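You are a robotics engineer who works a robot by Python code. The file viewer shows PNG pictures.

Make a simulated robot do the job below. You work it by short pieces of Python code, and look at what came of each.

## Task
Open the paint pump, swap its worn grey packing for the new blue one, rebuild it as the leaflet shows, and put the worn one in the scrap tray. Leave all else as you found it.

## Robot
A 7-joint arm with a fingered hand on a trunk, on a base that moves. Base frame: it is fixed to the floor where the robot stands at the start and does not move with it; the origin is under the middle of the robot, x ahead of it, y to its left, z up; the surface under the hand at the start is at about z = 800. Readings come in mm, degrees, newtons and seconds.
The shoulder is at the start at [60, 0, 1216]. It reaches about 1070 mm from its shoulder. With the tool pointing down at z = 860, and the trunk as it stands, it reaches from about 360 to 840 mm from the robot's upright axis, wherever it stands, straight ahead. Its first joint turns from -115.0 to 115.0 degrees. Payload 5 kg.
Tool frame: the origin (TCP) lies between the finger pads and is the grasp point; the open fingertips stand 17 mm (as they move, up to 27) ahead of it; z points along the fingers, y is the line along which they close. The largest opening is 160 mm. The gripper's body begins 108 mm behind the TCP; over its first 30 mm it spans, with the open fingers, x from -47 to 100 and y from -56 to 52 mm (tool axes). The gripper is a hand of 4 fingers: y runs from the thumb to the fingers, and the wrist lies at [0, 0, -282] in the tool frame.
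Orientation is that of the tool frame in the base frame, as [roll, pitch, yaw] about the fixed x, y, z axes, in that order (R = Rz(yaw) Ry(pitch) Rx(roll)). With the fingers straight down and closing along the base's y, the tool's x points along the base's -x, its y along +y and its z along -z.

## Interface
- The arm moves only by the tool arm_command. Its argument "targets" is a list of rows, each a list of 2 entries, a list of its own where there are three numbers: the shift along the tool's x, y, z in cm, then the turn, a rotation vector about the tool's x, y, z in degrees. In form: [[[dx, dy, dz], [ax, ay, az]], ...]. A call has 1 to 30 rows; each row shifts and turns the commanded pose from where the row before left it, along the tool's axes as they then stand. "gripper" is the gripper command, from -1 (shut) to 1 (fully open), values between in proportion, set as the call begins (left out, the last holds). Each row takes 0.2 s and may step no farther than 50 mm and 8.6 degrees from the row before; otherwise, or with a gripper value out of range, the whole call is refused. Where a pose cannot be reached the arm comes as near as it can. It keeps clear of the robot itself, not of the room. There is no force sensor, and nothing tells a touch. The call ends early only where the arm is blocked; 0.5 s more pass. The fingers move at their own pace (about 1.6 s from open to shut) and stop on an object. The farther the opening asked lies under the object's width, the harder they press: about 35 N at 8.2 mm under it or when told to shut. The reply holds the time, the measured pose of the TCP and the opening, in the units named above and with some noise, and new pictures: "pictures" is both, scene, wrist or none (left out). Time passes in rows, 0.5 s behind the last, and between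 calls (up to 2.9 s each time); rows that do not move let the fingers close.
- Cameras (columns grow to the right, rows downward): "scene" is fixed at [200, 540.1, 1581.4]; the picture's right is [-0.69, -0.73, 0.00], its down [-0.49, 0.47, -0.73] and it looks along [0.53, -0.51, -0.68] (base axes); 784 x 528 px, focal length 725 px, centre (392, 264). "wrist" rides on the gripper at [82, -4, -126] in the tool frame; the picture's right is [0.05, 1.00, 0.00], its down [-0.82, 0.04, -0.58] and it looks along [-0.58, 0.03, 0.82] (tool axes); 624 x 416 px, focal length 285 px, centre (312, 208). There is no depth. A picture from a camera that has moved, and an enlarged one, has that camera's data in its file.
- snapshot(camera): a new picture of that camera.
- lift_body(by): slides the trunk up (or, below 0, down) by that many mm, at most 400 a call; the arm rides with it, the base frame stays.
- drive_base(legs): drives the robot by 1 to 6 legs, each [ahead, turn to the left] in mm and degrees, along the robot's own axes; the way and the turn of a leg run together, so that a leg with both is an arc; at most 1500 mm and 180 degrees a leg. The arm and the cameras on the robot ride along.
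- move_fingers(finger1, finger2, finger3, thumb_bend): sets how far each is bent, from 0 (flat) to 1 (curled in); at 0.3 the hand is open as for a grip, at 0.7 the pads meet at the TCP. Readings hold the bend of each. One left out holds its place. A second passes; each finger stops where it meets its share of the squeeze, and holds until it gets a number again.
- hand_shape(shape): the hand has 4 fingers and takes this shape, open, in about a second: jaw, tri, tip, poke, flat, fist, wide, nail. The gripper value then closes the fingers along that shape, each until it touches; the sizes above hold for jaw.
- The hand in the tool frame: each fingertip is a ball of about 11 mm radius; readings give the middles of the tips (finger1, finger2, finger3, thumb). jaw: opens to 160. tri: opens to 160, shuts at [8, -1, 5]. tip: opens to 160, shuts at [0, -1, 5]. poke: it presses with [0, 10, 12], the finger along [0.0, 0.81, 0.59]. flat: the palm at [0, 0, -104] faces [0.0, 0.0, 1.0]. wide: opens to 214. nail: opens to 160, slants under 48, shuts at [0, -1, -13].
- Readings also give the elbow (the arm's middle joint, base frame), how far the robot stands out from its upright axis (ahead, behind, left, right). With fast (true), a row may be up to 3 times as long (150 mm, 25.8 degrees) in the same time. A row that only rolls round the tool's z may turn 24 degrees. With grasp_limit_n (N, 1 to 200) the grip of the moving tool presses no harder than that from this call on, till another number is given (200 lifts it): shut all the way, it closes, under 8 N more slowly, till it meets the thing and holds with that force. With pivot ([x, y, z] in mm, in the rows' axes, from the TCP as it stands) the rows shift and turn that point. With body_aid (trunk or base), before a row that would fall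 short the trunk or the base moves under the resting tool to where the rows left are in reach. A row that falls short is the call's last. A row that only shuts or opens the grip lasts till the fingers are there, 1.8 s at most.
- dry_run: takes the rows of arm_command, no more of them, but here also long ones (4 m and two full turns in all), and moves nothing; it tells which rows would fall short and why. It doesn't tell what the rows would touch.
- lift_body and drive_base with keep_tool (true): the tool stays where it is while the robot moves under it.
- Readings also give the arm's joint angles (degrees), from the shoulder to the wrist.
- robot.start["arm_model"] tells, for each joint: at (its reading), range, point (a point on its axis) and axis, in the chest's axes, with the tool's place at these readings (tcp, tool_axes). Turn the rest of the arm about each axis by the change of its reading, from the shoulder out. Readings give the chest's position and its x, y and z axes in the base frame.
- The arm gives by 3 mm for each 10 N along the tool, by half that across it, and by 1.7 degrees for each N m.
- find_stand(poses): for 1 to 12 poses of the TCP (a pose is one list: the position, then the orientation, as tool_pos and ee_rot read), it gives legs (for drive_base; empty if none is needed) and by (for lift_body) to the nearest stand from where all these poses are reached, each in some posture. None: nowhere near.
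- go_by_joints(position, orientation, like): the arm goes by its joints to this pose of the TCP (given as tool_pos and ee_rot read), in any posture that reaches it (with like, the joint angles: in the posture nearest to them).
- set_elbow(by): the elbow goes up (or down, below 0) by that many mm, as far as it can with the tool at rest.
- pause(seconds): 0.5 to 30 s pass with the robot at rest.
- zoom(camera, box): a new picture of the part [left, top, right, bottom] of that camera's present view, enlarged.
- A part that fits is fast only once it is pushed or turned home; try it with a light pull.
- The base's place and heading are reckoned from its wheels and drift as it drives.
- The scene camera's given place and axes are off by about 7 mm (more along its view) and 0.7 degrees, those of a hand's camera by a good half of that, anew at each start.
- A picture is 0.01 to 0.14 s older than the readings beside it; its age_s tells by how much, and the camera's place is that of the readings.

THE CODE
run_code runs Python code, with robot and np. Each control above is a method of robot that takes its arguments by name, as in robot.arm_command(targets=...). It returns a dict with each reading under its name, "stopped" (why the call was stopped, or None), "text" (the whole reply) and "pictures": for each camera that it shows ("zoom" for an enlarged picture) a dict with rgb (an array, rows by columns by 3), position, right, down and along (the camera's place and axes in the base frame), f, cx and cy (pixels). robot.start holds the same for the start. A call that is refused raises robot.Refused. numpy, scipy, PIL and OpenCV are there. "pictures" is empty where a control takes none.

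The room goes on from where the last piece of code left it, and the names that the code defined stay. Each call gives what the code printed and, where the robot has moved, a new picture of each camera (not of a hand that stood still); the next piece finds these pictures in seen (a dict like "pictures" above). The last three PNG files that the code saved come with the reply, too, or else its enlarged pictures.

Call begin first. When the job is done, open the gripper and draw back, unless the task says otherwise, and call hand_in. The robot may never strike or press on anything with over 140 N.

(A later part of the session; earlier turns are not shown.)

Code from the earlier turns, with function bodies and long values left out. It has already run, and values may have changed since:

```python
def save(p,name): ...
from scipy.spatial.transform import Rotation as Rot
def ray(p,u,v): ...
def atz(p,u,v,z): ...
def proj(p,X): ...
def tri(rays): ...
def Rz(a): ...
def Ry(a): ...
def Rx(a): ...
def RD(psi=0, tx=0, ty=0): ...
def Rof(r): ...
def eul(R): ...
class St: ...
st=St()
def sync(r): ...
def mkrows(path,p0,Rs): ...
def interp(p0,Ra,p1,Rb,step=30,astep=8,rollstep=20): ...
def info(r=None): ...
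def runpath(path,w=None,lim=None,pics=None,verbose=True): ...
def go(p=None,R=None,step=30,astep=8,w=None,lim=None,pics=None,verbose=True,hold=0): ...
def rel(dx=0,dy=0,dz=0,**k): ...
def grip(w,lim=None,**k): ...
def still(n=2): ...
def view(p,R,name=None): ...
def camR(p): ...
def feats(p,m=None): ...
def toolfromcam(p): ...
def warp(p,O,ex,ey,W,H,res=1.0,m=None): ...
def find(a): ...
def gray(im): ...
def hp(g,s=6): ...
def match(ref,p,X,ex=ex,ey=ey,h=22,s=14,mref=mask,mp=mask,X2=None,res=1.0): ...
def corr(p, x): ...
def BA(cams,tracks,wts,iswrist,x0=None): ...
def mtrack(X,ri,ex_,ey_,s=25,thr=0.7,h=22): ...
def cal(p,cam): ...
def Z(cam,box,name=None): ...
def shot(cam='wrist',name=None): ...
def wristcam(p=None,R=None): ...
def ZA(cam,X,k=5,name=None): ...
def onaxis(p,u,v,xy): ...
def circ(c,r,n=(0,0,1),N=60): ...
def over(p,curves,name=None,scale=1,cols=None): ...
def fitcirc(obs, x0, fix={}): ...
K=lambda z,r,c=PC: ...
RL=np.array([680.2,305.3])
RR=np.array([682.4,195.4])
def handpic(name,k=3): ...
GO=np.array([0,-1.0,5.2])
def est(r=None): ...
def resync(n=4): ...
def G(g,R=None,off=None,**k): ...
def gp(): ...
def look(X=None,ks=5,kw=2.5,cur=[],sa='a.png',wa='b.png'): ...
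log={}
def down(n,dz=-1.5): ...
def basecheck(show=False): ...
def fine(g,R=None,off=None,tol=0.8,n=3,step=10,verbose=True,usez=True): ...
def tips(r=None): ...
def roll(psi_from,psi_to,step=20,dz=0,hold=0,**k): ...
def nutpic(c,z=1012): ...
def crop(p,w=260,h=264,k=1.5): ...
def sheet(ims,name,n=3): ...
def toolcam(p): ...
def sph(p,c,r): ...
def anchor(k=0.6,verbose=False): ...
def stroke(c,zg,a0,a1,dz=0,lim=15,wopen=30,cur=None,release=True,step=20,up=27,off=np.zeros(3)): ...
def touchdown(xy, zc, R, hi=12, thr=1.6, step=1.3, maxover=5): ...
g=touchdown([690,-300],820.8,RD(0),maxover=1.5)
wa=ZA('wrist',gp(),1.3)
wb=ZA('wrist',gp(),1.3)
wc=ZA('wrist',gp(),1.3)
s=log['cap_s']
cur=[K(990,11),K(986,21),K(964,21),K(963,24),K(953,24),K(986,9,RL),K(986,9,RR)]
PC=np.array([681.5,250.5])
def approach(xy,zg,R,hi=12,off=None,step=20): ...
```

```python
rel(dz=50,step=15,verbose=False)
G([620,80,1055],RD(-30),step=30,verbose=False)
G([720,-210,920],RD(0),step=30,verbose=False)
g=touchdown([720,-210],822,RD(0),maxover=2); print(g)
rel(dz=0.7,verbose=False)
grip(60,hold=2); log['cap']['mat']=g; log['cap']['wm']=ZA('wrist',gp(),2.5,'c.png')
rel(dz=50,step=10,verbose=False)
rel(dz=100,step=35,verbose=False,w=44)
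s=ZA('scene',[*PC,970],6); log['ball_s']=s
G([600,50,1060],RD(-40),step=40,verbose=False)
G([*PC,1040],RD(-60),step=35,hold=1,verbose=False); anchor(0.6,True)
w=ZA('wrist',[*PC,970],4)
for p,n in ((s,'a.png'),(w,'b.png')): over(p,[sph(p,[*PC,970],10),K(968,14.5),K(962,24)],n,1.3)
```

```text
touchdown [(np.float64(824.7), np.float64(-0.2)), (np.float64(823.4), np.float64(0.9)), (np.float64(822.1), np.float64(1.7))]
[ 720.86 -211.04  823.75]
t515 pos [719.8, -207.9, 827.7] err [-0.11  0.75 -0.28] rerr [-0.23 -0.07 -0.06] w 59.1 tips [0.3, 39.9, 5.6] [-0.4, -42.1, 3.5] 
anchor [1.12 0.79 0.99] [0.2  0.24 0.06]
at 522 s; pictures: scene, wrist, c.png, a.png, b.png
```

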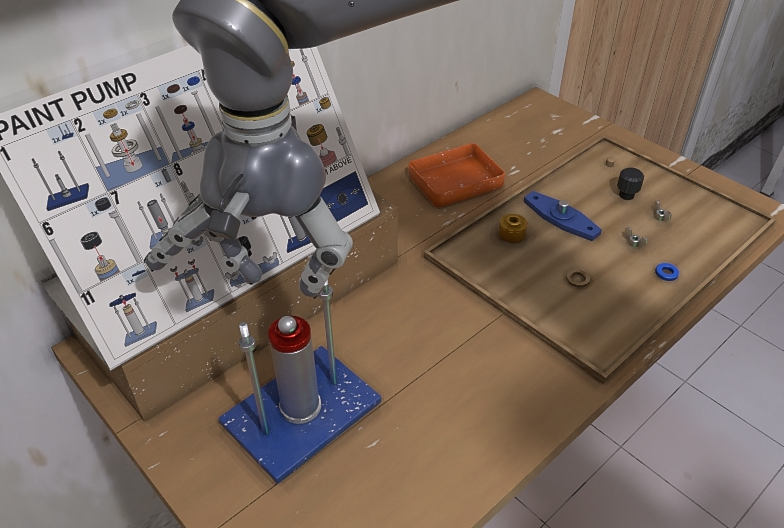

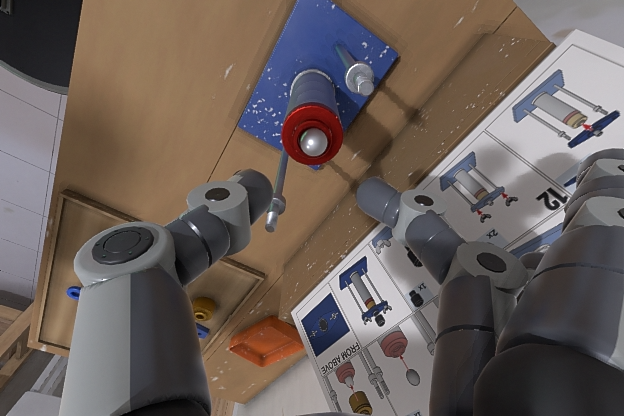

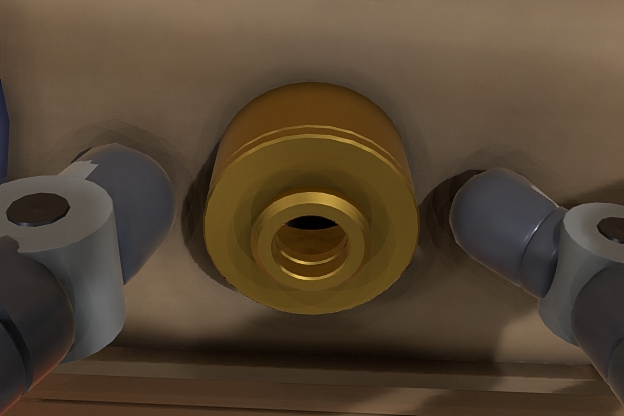

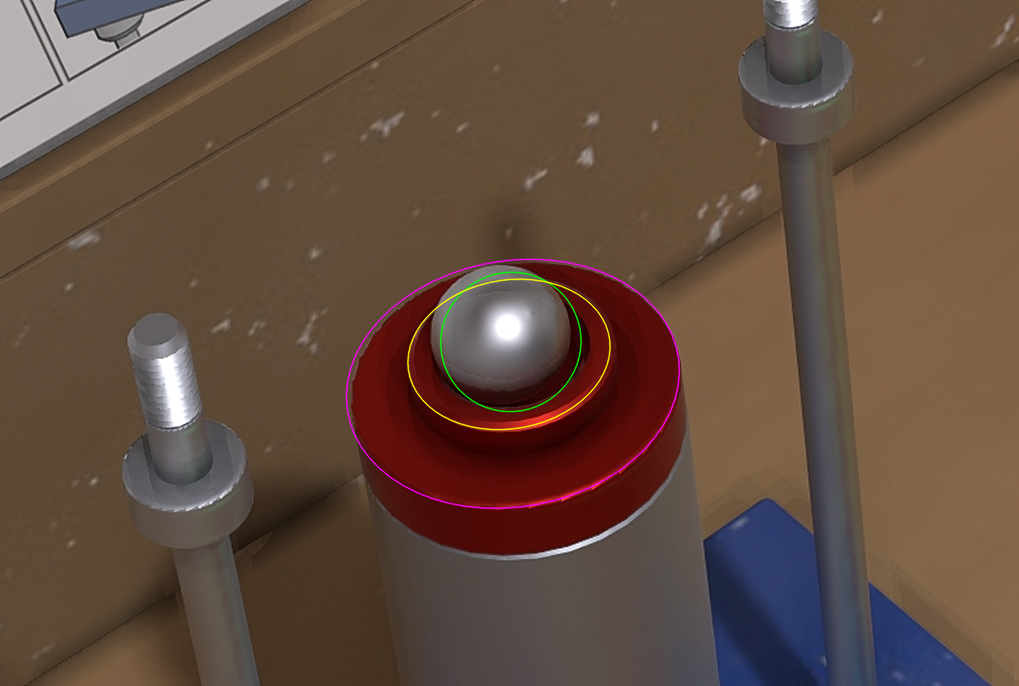

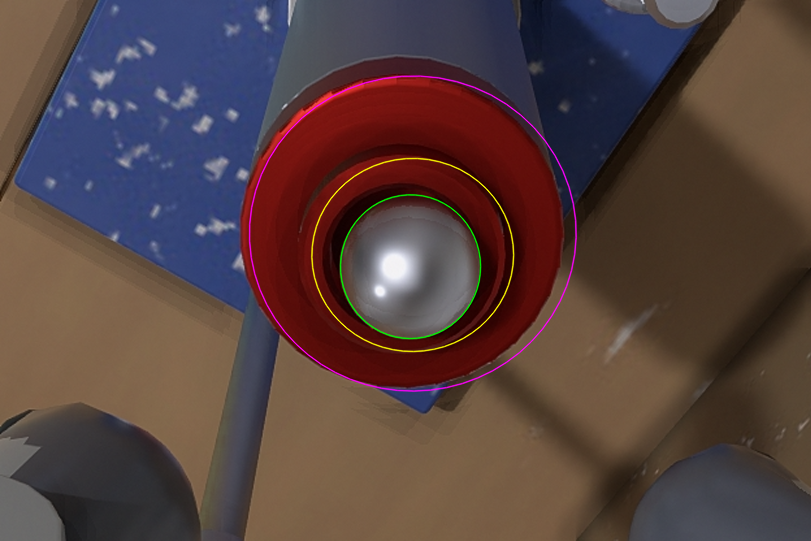

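```python
grip(66,verbose=False)
approach(PC,959,RD(-60),hi=14)
grip(0,lim=8); log['seat']=dict(g=gp()+est()[0]-st.p,psi=-60); print(log['seat'])
log['seat']['w0']=ZA('wrist',gp(),2.5); log['seat']['s0']=ZA('scene',[*PC,960],6,'a.png')
rel(dz=4,step=1.3,hold=1); log['seat']['s1']=ZA('scene',[*PC,960],6,'b.png');log['seat']['w1']=ZA('wrist',gp(),2.5,'c.png')
```

```text
approach resid [-0.06  1.19  0.63]
t527 pos [682.1, 252.4, 965.5] err [-0.24  0.92  1.05] rerr [-0.03 -0.12 -0.25] w 42.3 tips [-0.5, 31.4, 6.2] [0.1, -34.4, 4.0] 
{'g': array([681.36, 251.57, 959.58]), 'psi': -60}
t528 pos [683.5, 253.1, 967.1] err [ 1.16  1.62 -1.35] rerr [-0.03 -0.12 -0.25] w 41.9 tips [-0.5, 31.4, 6.2] [0.1, -34.4, 4.0]
at 528 s; pictures: scene, wrist, a.png, b.png, c.png
```

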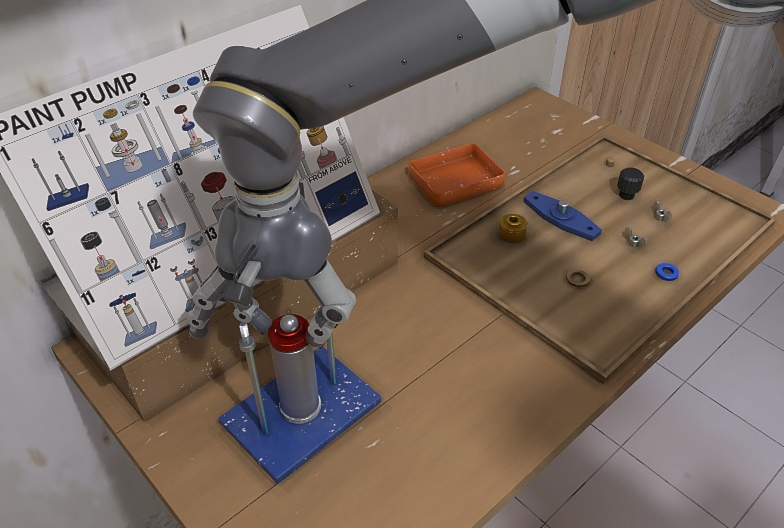

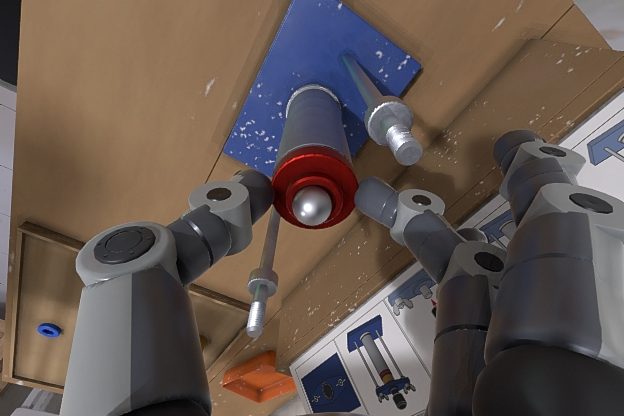

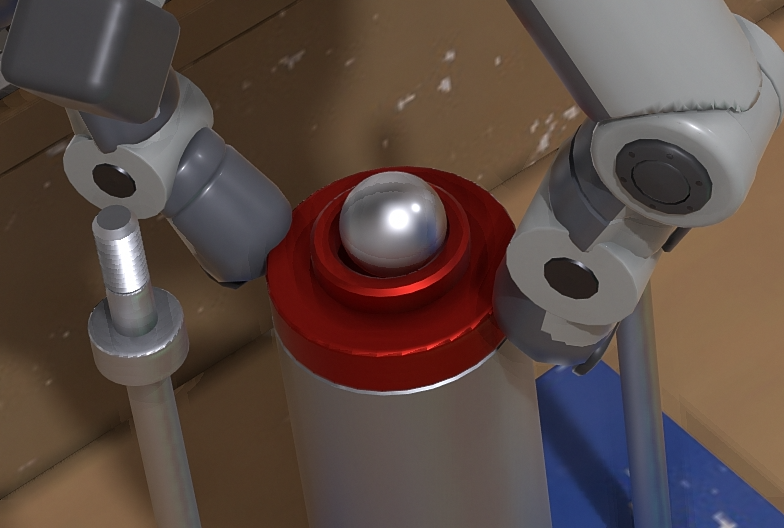

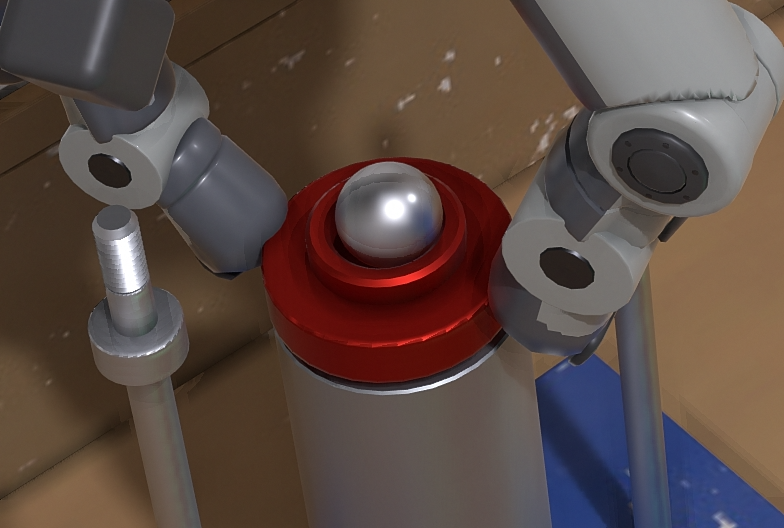

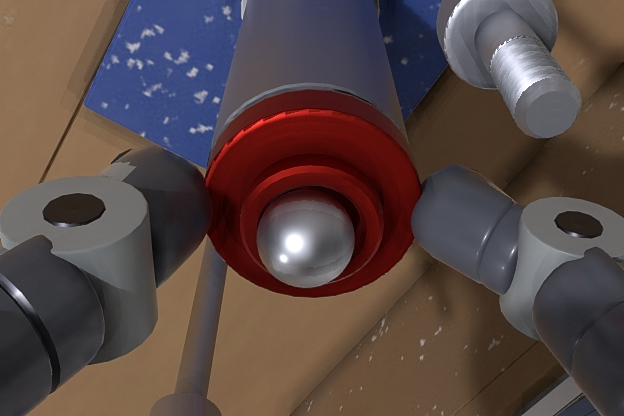

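```python
rel(dx=-0.5,dy=-0.7,dz=8,step=1.5,hold=1); log['seat']['s2']=ZA('scene',[*PC,960],6,'a.png')
rel(dz=14,step=2.5,hold=1); log['seat']['s3']=ZA('scene',[*PC,960],6,'b.png');log['seat']['w3']=ZA('wrist',gp(),2.5,'c.png')
```

```text
t530 pos [682.1, 249.6, 975.8] err [ 0.26 -1.18 -0.65] rerr [-0.03 -0.12 -0.25] w 41.9 tips [-0.5, 31.4, 6.2] [0.1, -34.4, 4.0] 
t531 pos [682.8, 251.3, 990.2] err [ 0.96  0.52 -0.25] rerr [-0.03 -0.12 -0.25] w 41.9 tips [-0.5, 31.4, 6.2] [0.1, -34.4, 4.0]
at 531 s; pictures: scene, wrist, a.png, b.png, c.png
```

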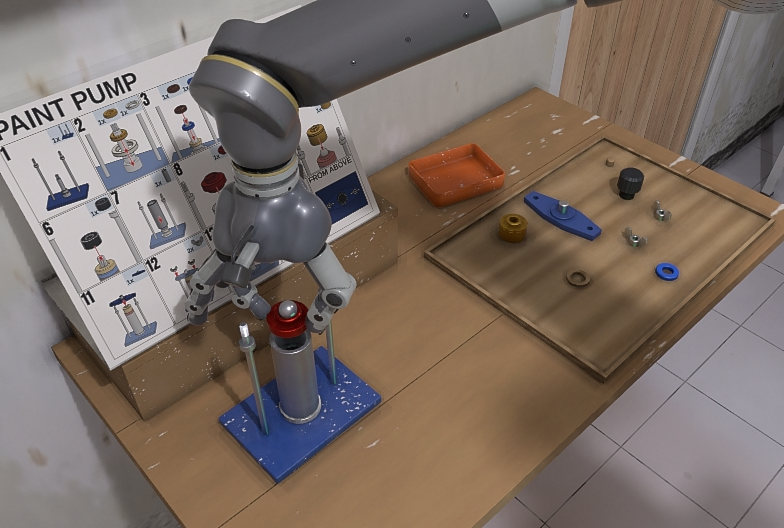

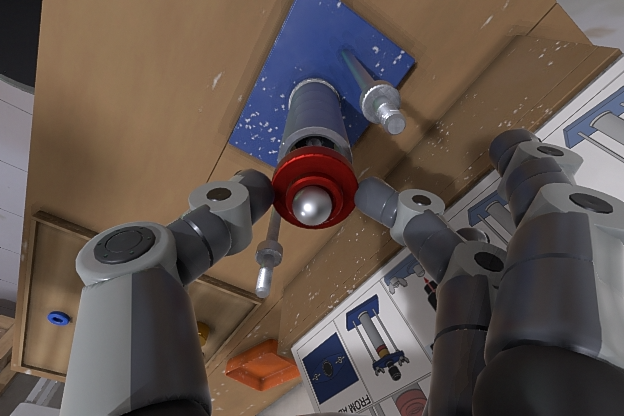

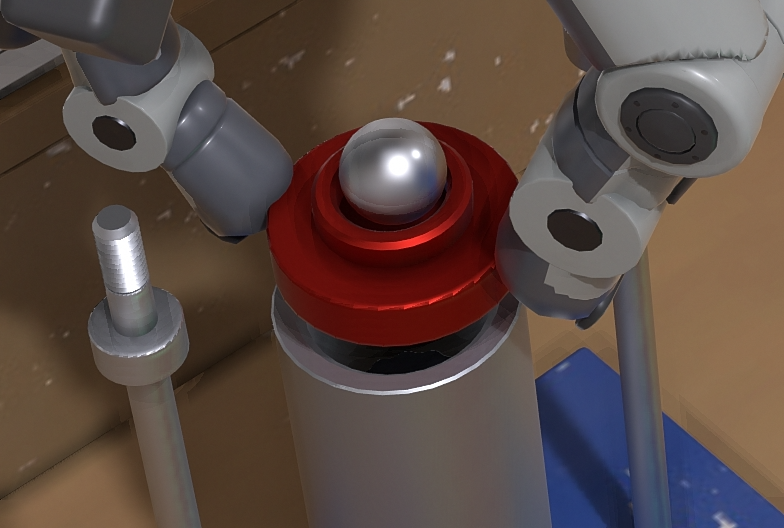

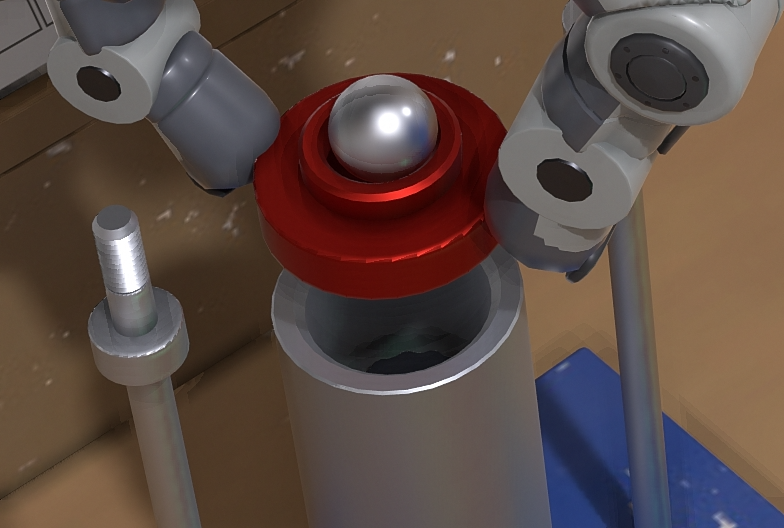

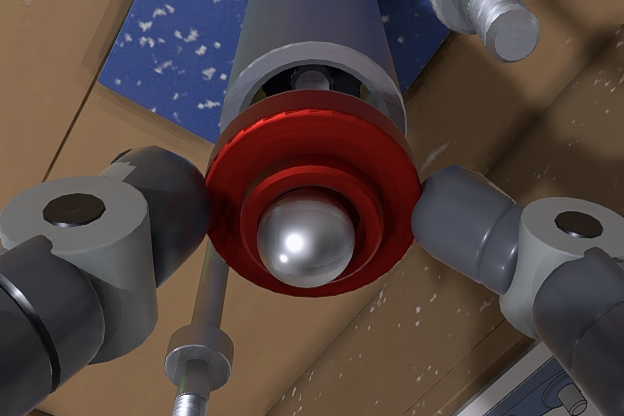

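```python
def smooth(g,R=None,vmax=18,off=None,amax=6,**k):
    R=st.R if R is None else R; off=GO if off is None else off
    p1=np.array(g,float)-R@off; p0=st.p; Ra=st.R
    w=Rot.from_matrix(Ra.T@R).as_rotvec(degrees=True)
    n=int(max(3,np.ceil(1.6*np.linalg.norm(p1-p0)/vmax),np.ceil(1.6*np.linalg.norm(w)/amax)))
    t=(1-np.cos(np.pi*np.arange(1,n+1)/n))/2
    return runpath([(p0+(p1-p0)*a,Ra@Rot.from_rotvec(w*a,degrees=True).as_matrix()) for a in t],**k)
smooth([*PC,1055],vmax=10,verbose=False)
smooth([600,60,1050],RD(-35),verbose=False)
smooth([645,-205,900],RD(0),verbose=False)
smooth([645,-205,840],RD(0),vmax=8)
g=touchdown([645,-205],825,RD(0),maxover=6,thr=2.0); print(g)
w=ZA('wrist',gp(),2.5,'a.png')
```

```text
t546 pos [645.5, -202.5, 844.4] err [ 0.5  1.5 -0.8] rerr [ 0.1 -0.3 -0.1] w 41.9 tips [-0.5, 31.4, 6.2] [0.1, -34.4, 4.0] 
touchdown [(np.float64(828.1), np.float64(-0.6)), (np.float64(826.8), np.float64(-0.1)), (np.float64(825.5), np.float64(0.7)), (np.float64(824.2), np.float64(1.2)), (np.float64(822.9), np.float64(2.5))]
[ 645.58 -204.56  825.43]
at 551 s; pictures: scene, wrist, a.png
```

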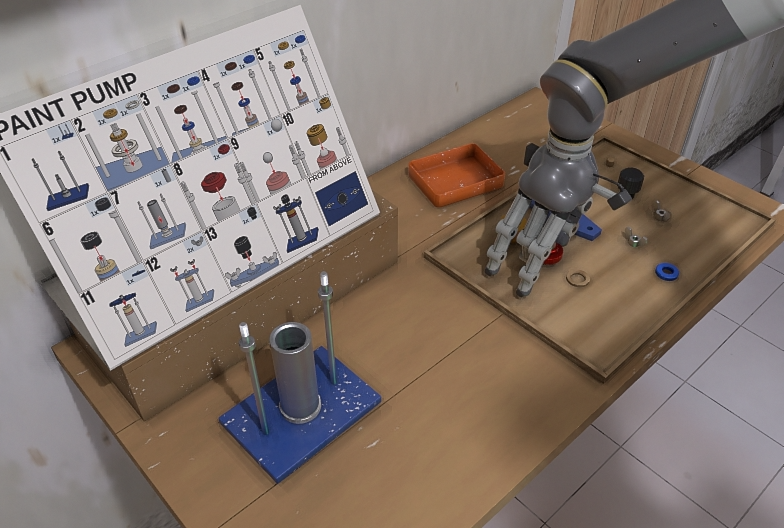

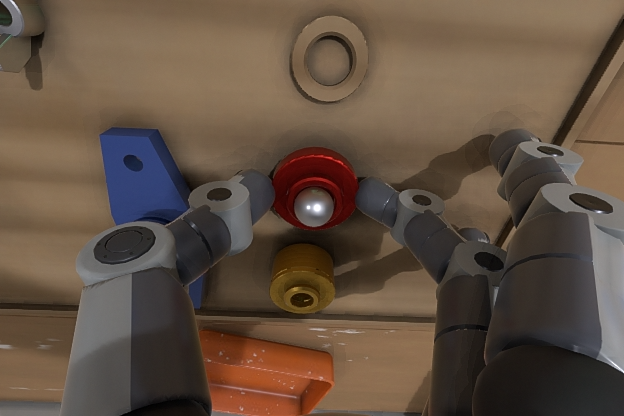

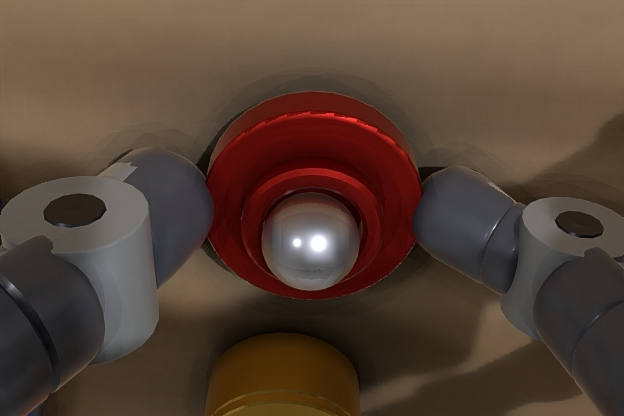

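```python
rel(dz=1.3,verbose=False)
grip(62,hold=2); log['seat']['mat']=g; log['seat']['wm']=ZA('wrist',gp(),2.5,'c.png')
rel(dz=50,step=10,verbose=False)
rel(dz=100,step=35,verbose=False,w=68)
s=ZA('scene',[*PC,900],3.5); log['cyl_s']=s
G([600,50,1060],RD(-40),step=40,verbose=False)
G([*PC,1060],RD(-70),step=35,hold=1,verbose=False); anchor(0.6,True)
w=ZA('wrist',[*PC,940],4)
for p,n in ((s,'a.png'),(w,'b.png')): over(p,[K(952,24),K(952,17),K(824,24),K(824,26)],n,1.3)
print(st.r['text'])
```

```text
t553 pos [646.7, -201.9, 830.6] err [0.52 1.93 1.2 ] rerr [ 0.07 -0.3  -0.08] w 60.5 tips [0.0, 41.1, 7.1] [0.4, -43.3, 3.6] 
anchor [-3.28 -2.29 -0.69] [-0.08  0.21  0.11]
time: 559.2
tool_pos: [679.3, 249.2, 1065.5]
ee_rot: [-179.8, 0.0, 110.1]
width: 67.1
shape: tip
bend: [0.02, 0.53, 0.02, 0.53]
fingertips: [[30.5, 123.9, -15.2], [-0.1, 44.0, 7.6], [-29.8, 124.8, -16.0], [0.0, -45.0, 3.7]]
joint angles: [-0.8, 48.3, 37.1, 71.0, -52.4, 83.0, -5.8]
elbow: [371.5, 25.6, 1453.1]
joints allow a turn about the tool's z of: [270.0, -170.0]
trunk travel left (down, up): [-825.0, 165.0]
robot x, y, heading: [0.8, 1.4, -0.0]
stands out: [824.0, 302.0, 351.0, 345.0]
chest position: [0.3, 0.5, 1217.1]
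chest axes: [[1.0, 0.0, 0.0], [0.0, 1.0, -0.0002], [0.0, 0.0002, 1.0]]
at 559 s; pictures: scene, wrist, c.png, a.png, b.png
```

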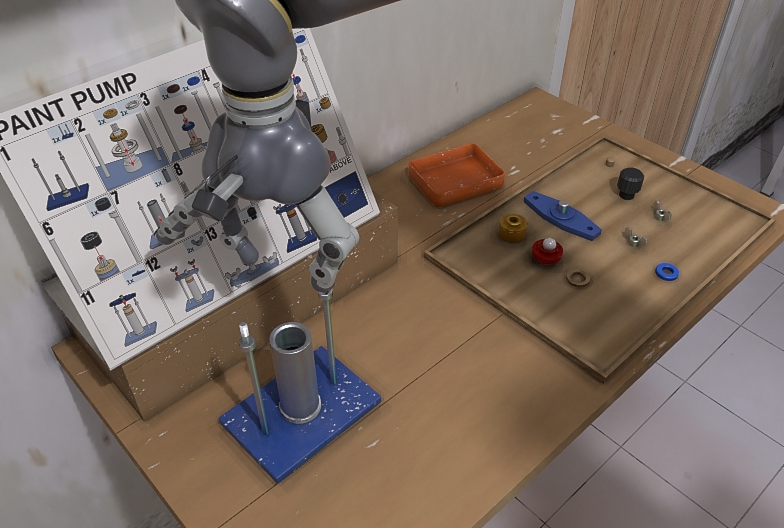

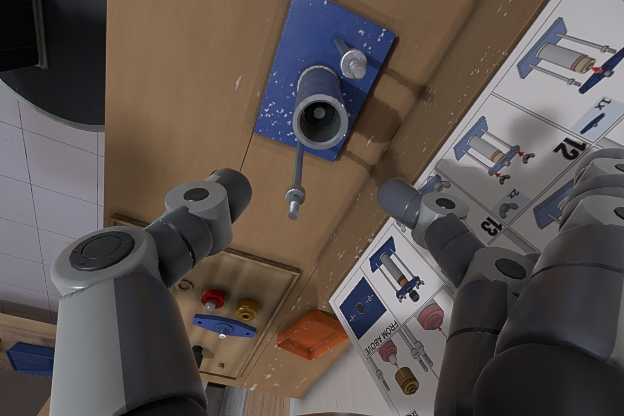

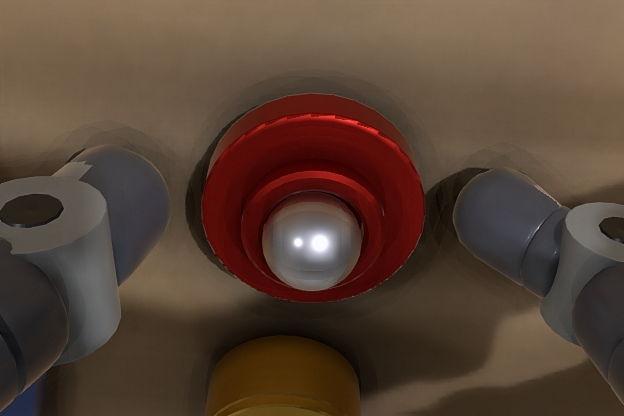

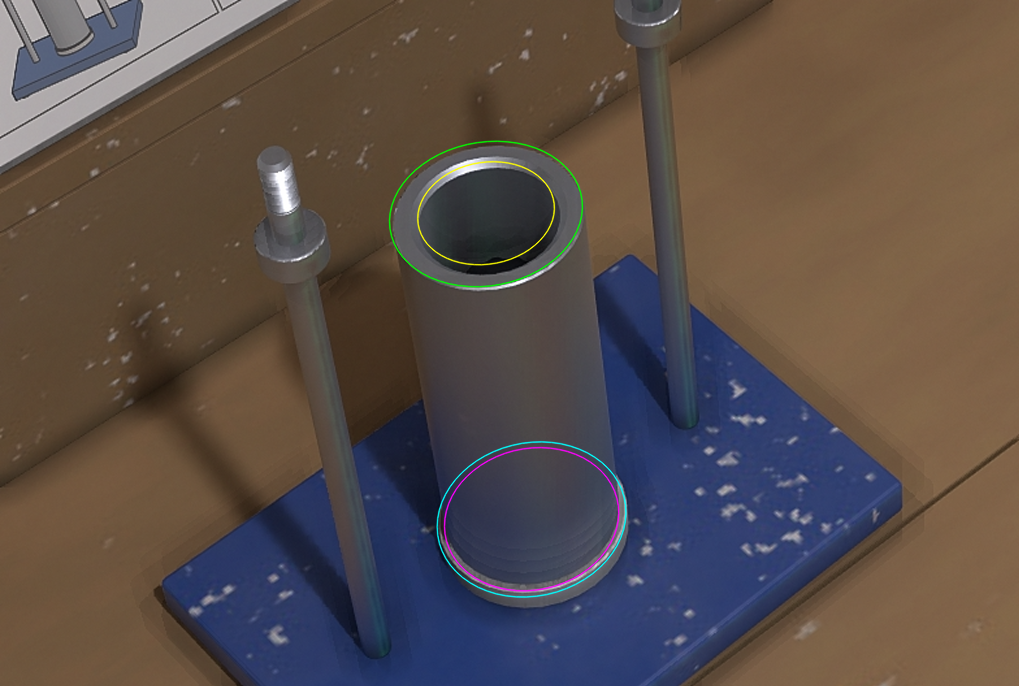

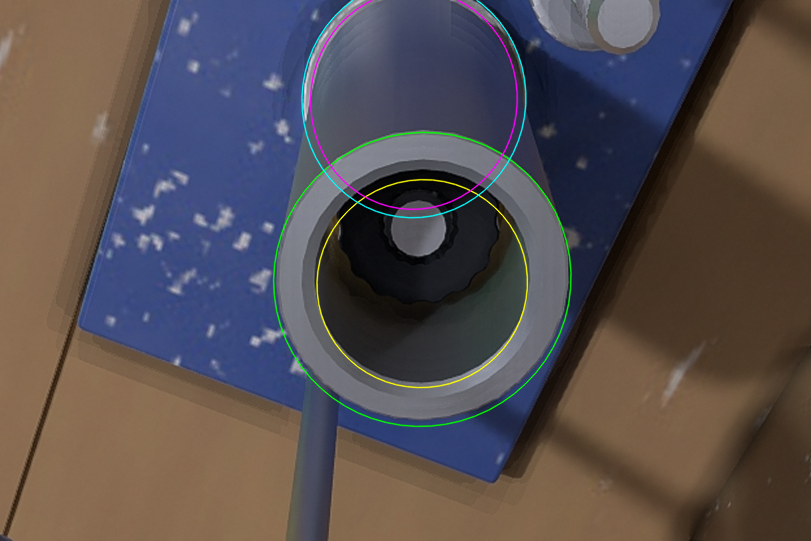

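```python
G([*PC,1000],RD(-65),step=20,verbose=False)
approach([681.3,250.3],938,RD(-65),hi=20)
grip(0,lim=20); log['cyl']=dict(g=gp()+est()[0]-st.p,psi=-65); print(log['cyl'])
log['cyl']['w0']=ZA('wrist',gp()-[0,0,30],2); log['cyl']['s0']=ZA('scene',[*PC,885],3.5)
rel(dz=10,step=2,hold=1); log['cyl']['s1']=ZA('scene',[*PC,885],3.5,'a.png');log['cyl']['w1']=ZA('wrist',gp()-[0,0,30],2,'c.png')
basecheck()
```

```text
approach resid [0.08 0.43 0.11]
t565 pos [682.3, 251.5, 943.3] err [0.06 0.61 0.06] rerr [-0.07 -0.02 -0.  ] w 42.4 tips [0.1, 29.9, 5.8] [0.5, -32.9, 4.1] 
{'g': array([681.17, 250.78, 937.64]), 'psi': -65}
t566 pos [682.0, 252.7, 954.2] err [-0.24  1.81  0.96] rerr [-0.07 -0.02 -0.  ] w 38.5 tips [0.0, 28.4, 5.7] [0.3, -31.2, 3.8] 
base shift [[-0.03, -0.0], [-0.15, 0.09], [-0.04, 0.04]]
at 566 s; pictures: scene, wrist, a.png, c.png
```

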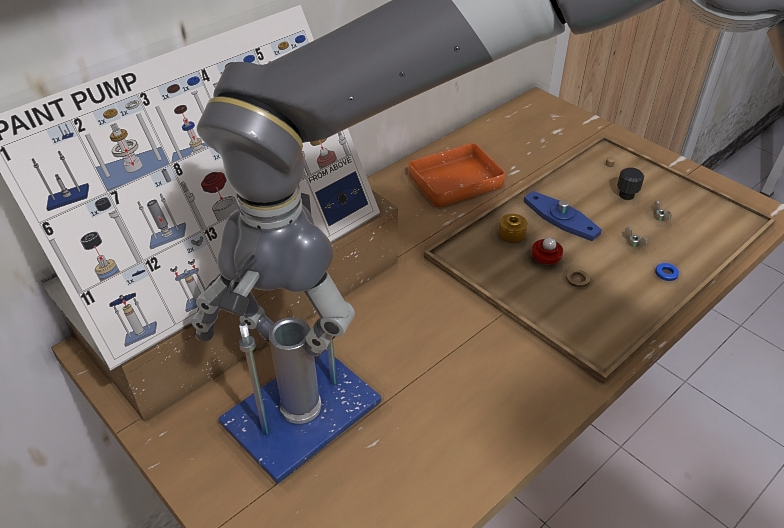

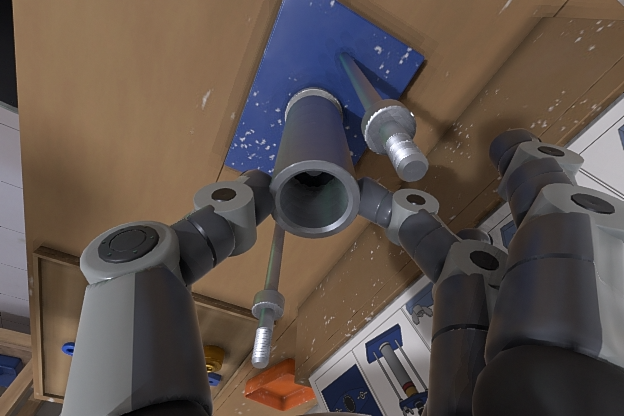

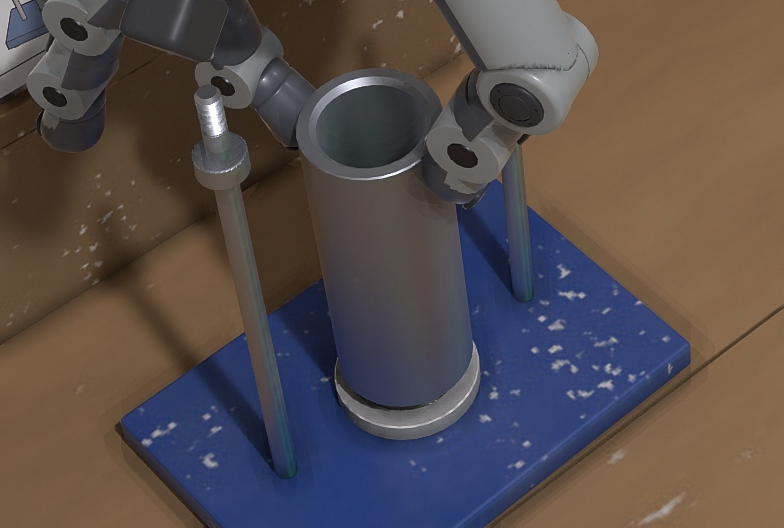

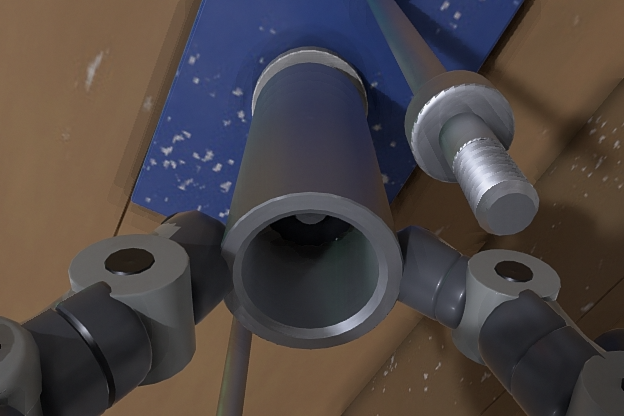

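```python
still(3); info(); print(st.r['fingertips'])
w=ZA('wrist',gp(),2.5); wt=toolcam(w)
over(wt,[sph(wt,st.r['fingertips'][1],11),sph(wt,st.r['fingertips'][3],12),circ([0,-1,5.2-13.5],23.5),circ([0,-1,5.2],23.5),circ([0,-1,5.2+114],23.5)],'a.png',1.5)
s=ZA('scene',gp(),6); T=tips()
over(s,[sph(s,T[1],11),sph(s,T[3],12),K(961.5,23.5)],'b.png',1.3);
```

```text
t567 pos [682.1, 252.6, 954.1] err [-0.14  1.71  0.86] rerr [-0.07 -0.02 -0.  ] w 38.5 tips [0.0, 28.4, 5.7] [0.3, -31.2, 3.8] 
[[30.1, 94.0, 3.8], [0.0, 28.4, 5.7], [-29.7, 94.3, 4.9], [0.3, -31.2, 3.8]]
at 567 s; pictures: scene, wrist, a.png, b.png
```

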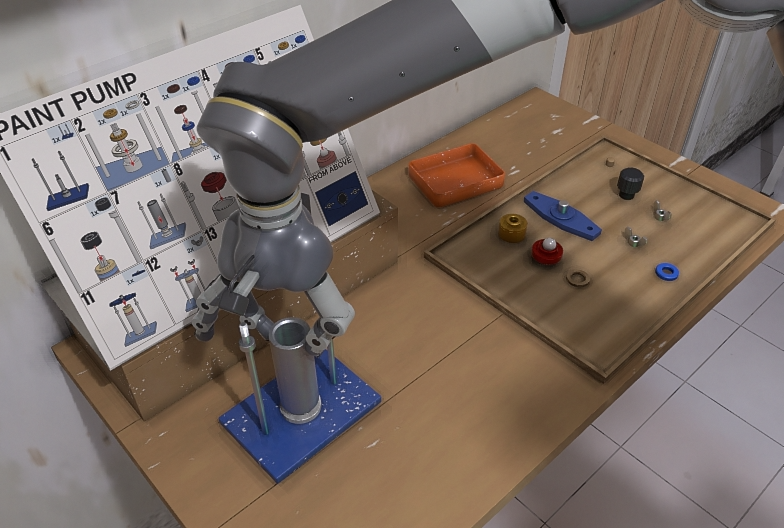

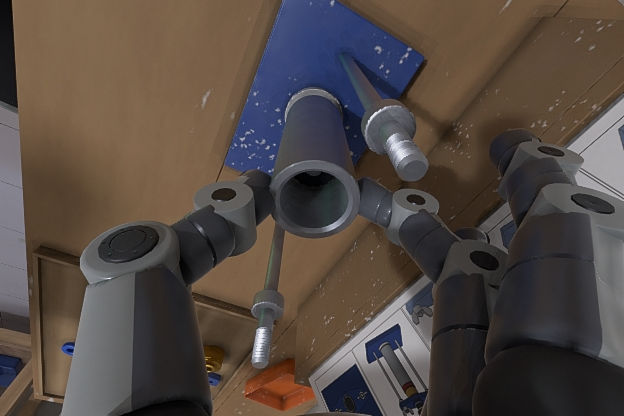

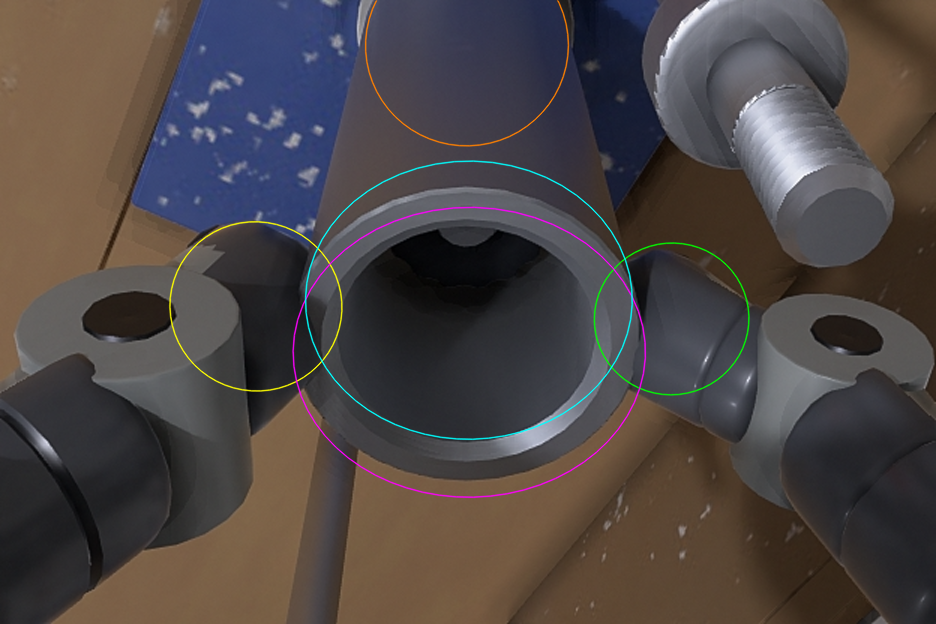

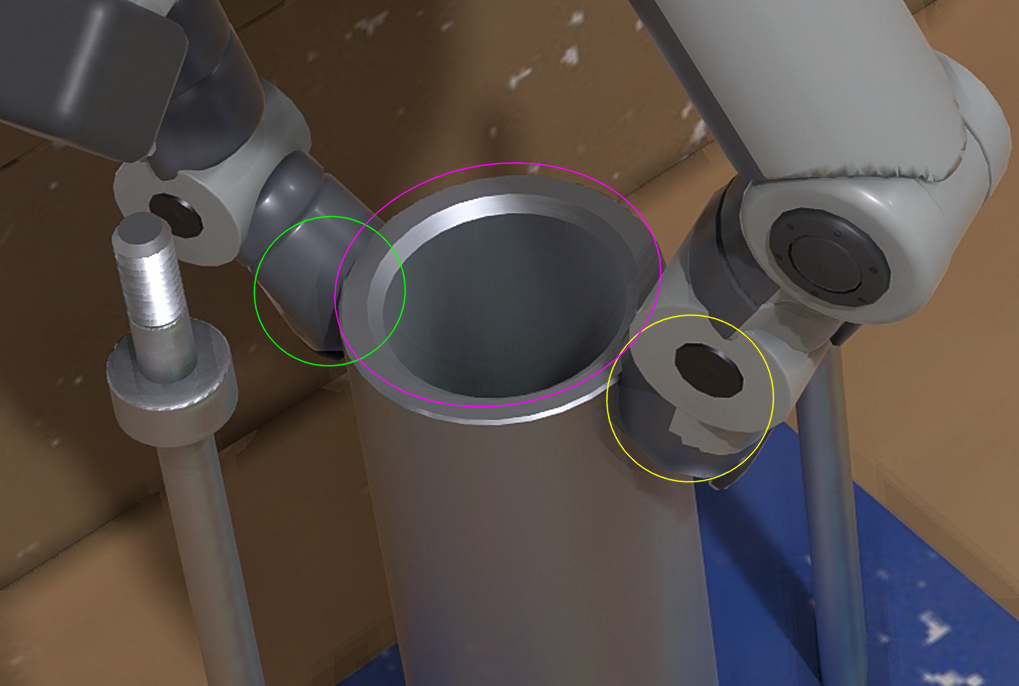

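```python
def cyltop():
    w=ZA('wrist',gp(),2.5); wt=toolcam(w)
    a=over(wt,[circ([0,-1,5.2-10],23.5)]); s=ZA('scene',[*PC,885],3.5); return a,s
a0,s0=cyltop()
rel(dz=5,step=1.5,hold=1); a1,s1=cyltop()
sheet([a0,a1],'a.png',2); sheet([s0['rgb'][:,200:600],s1['rgb'][:,200:600]],'b.png',2)
```

```text
t568 pos [681.5, 254.0, 957.6] err [-0.74  3.11 -0.64] rerr [-0.07 -0.02 -0.  ] w 36.3 tips [-0.3, 26.1, 5.1] [0.3, -31.2, 3.8]
at 568 s; pictures: scene, wrist, a.png, b.png
```

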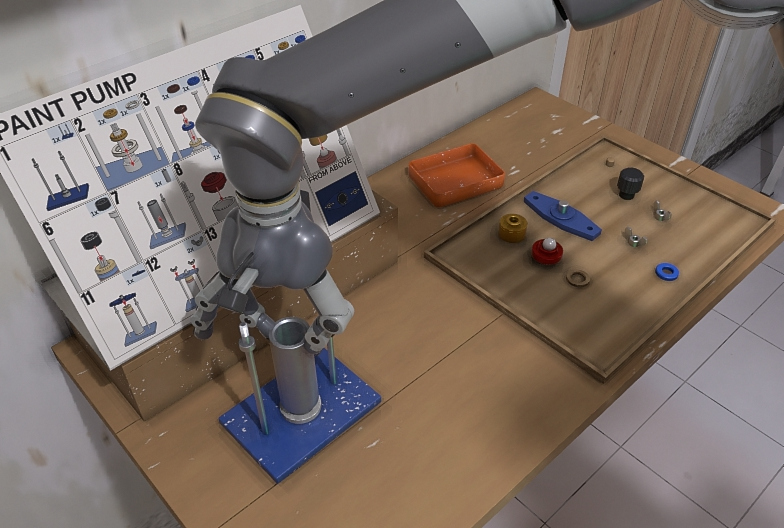

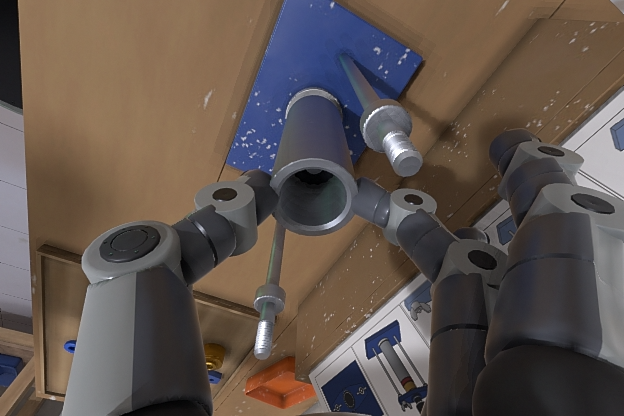

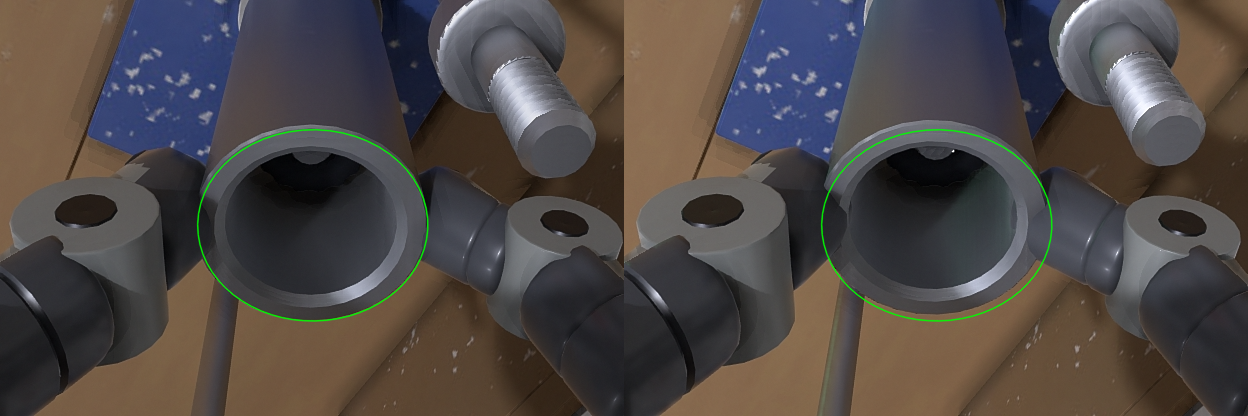

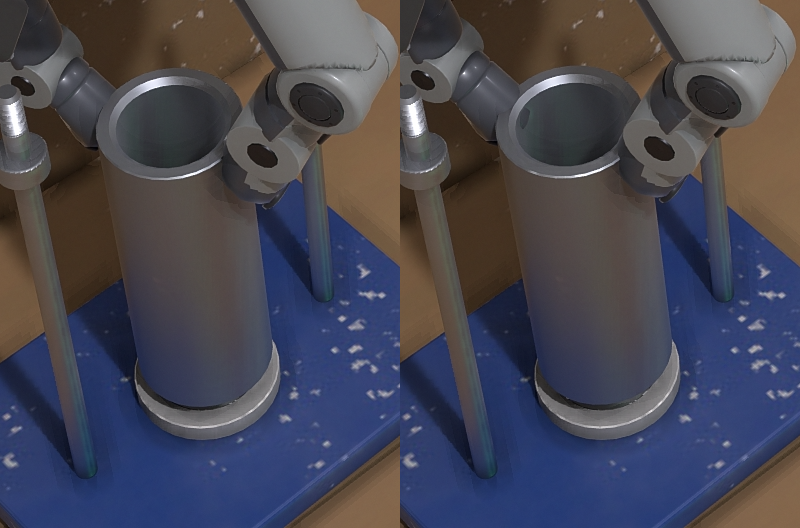

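```python
rel(dz=-8,step=2,hold=1)
grip(68,hold=2); anchor(0.6,True)
s=ZA('scene',[*PC,885],3.5); over(s,[K(951.3,23.5),K(824,24)],'a.png')
approach([681.3,250.3],918,RD(-70),hi=10)
grip(0,lim=12,hold=3); log['cyl']=dict(g=gp()+est()[0]-st.p,psi=-70); print(log['cyl'])
def cylw():
    w=ZA('wrist',gp()+[0,0,10],2); wt=toolcam(w); return over(wt,[circ([0,-1,5.2-33],23.5)])
a0=cylw()
rel(dz=8,step=2,hold=1); a1=cylw(); s=ZA('scene',[*PC,885],3.5,'b.png')
sheet([a0,a1],'c.png',2)
```

```text
t569 pos [683.0, 251.7, 952.2] err [0.76 0.81 1.96] rerr [-0.03 -0.11 -0.  ] w 34.2 tips [0.1, 26.5, 5.7] [0.3, -31.2, 3.8] 
t571 pos [683.1, 252.0, 950.6] err [0.86 1.11 0.36] rerr [-0.07 -0.02 -0.  ] w 67.1 tips [-0.2, 43.8, 5.7] [1.2, -45.8, 3.5] 
anchor [ 0.23  0.71 -0.29] [-0.12 -0.13  0.01]
approach resid [0.21 0.25 1.43]
t576 pos [681.8, 250.8, 924.2] err [-0.52  0.06  0.43] rerr [-0.26  0.   -0.  ] w 41.9 tips [0.1, 31.0, 5.8] [0.4, -33.5, 4.0] 
{'g': array([680.48, 250.64, 918.96]), 'psi': -70}
t577 pos [683.7, 252.1, 931.6] err [ 1.38  1.36 -0.17] rerr [-0.26  0.   -0.  ] w 39.9 tips [0.7, 29.9, 5.3] [-0.2, -33.3, 4.0]
at 577 s; pictures: scene, wrist, a.png, b.png, c.png
```

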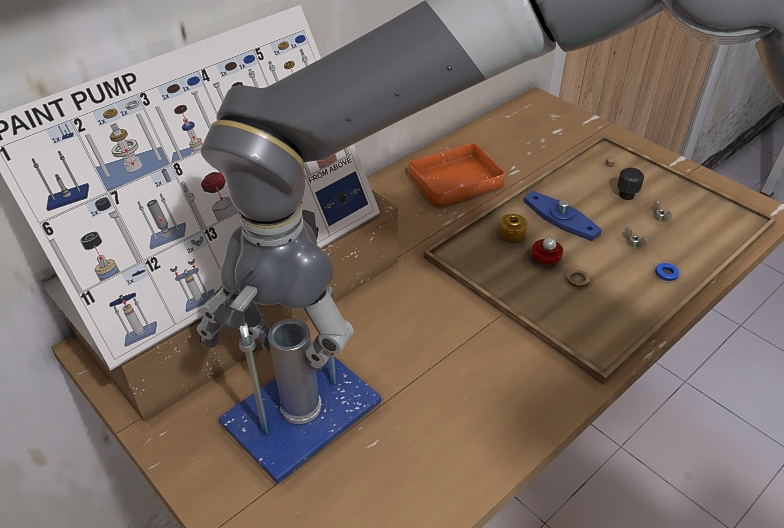

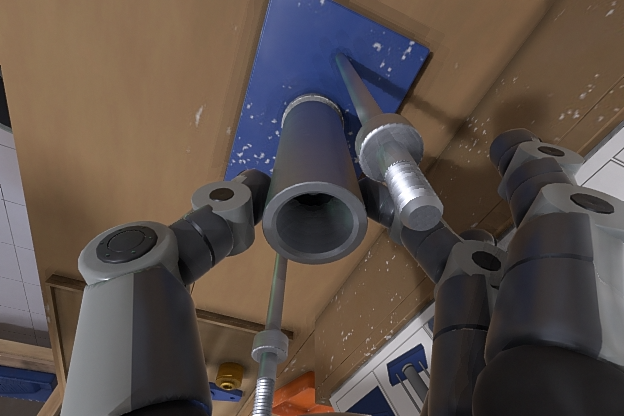

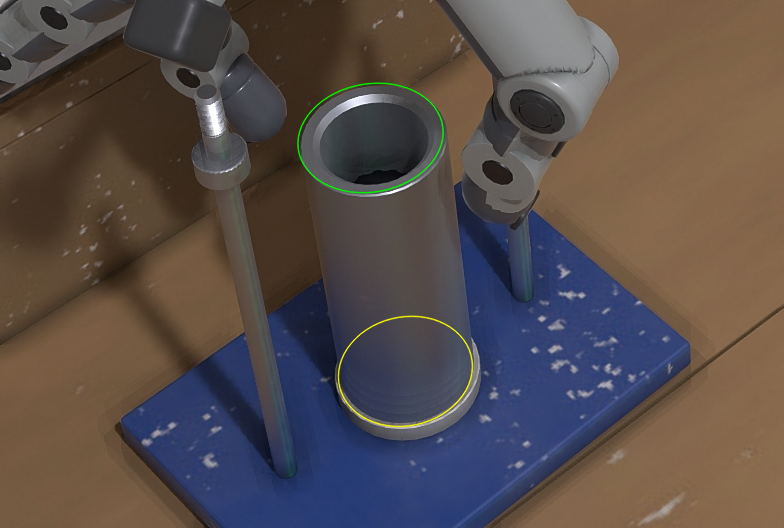

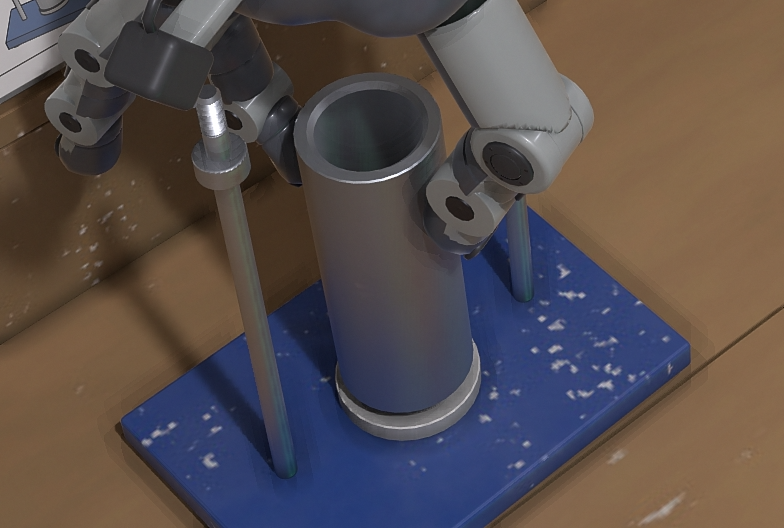

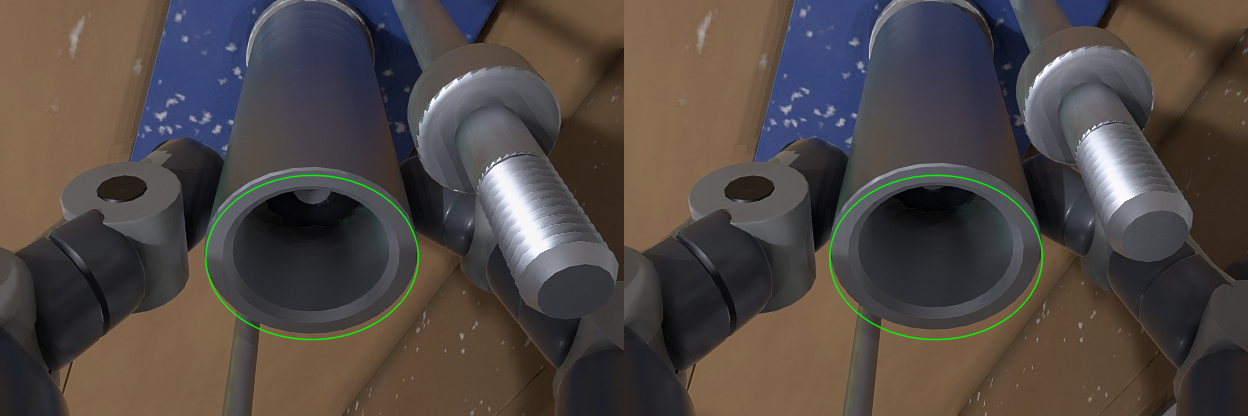

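```python
ims=[]
for i in range(3):
    r=robot.pause(seconds=1.5); st.r=r; info(); ims.append(cylw()[:,150:480])
sheet(ims,'c.png',3); s=ZA('scene',[*PC,885],3.5,'b.png')
```

```text
t579 pos [683.8, 252.1, 931.6] err [ 1.48  1.36 -0.17] rerr [-0.26  0.   -0.  ] w 39.9 tips [0.7, 29.9, 5.3] [-0.2, -33.3, 4.0] 
t580 pos [683.8, 252.1, 931.5] err [ 1.48  1.36 -0.27] rerr [-0.26  0.   -0.  ] w 39.9 tips [0.7, 29.9, 5.3] [-0.2, -33.3, 4.0] 
t582 pos [683.8, 252.1, 931.5] err [ 1.48  1.36 -0.27] rerr [-0.26  0.   -0.  ] w 39.9 tips [0.7, 29.9, 5.3] [-0.2, -33.3, 4.0]
at 582 s; pictures: scene, wrist, c.png, b.png
```

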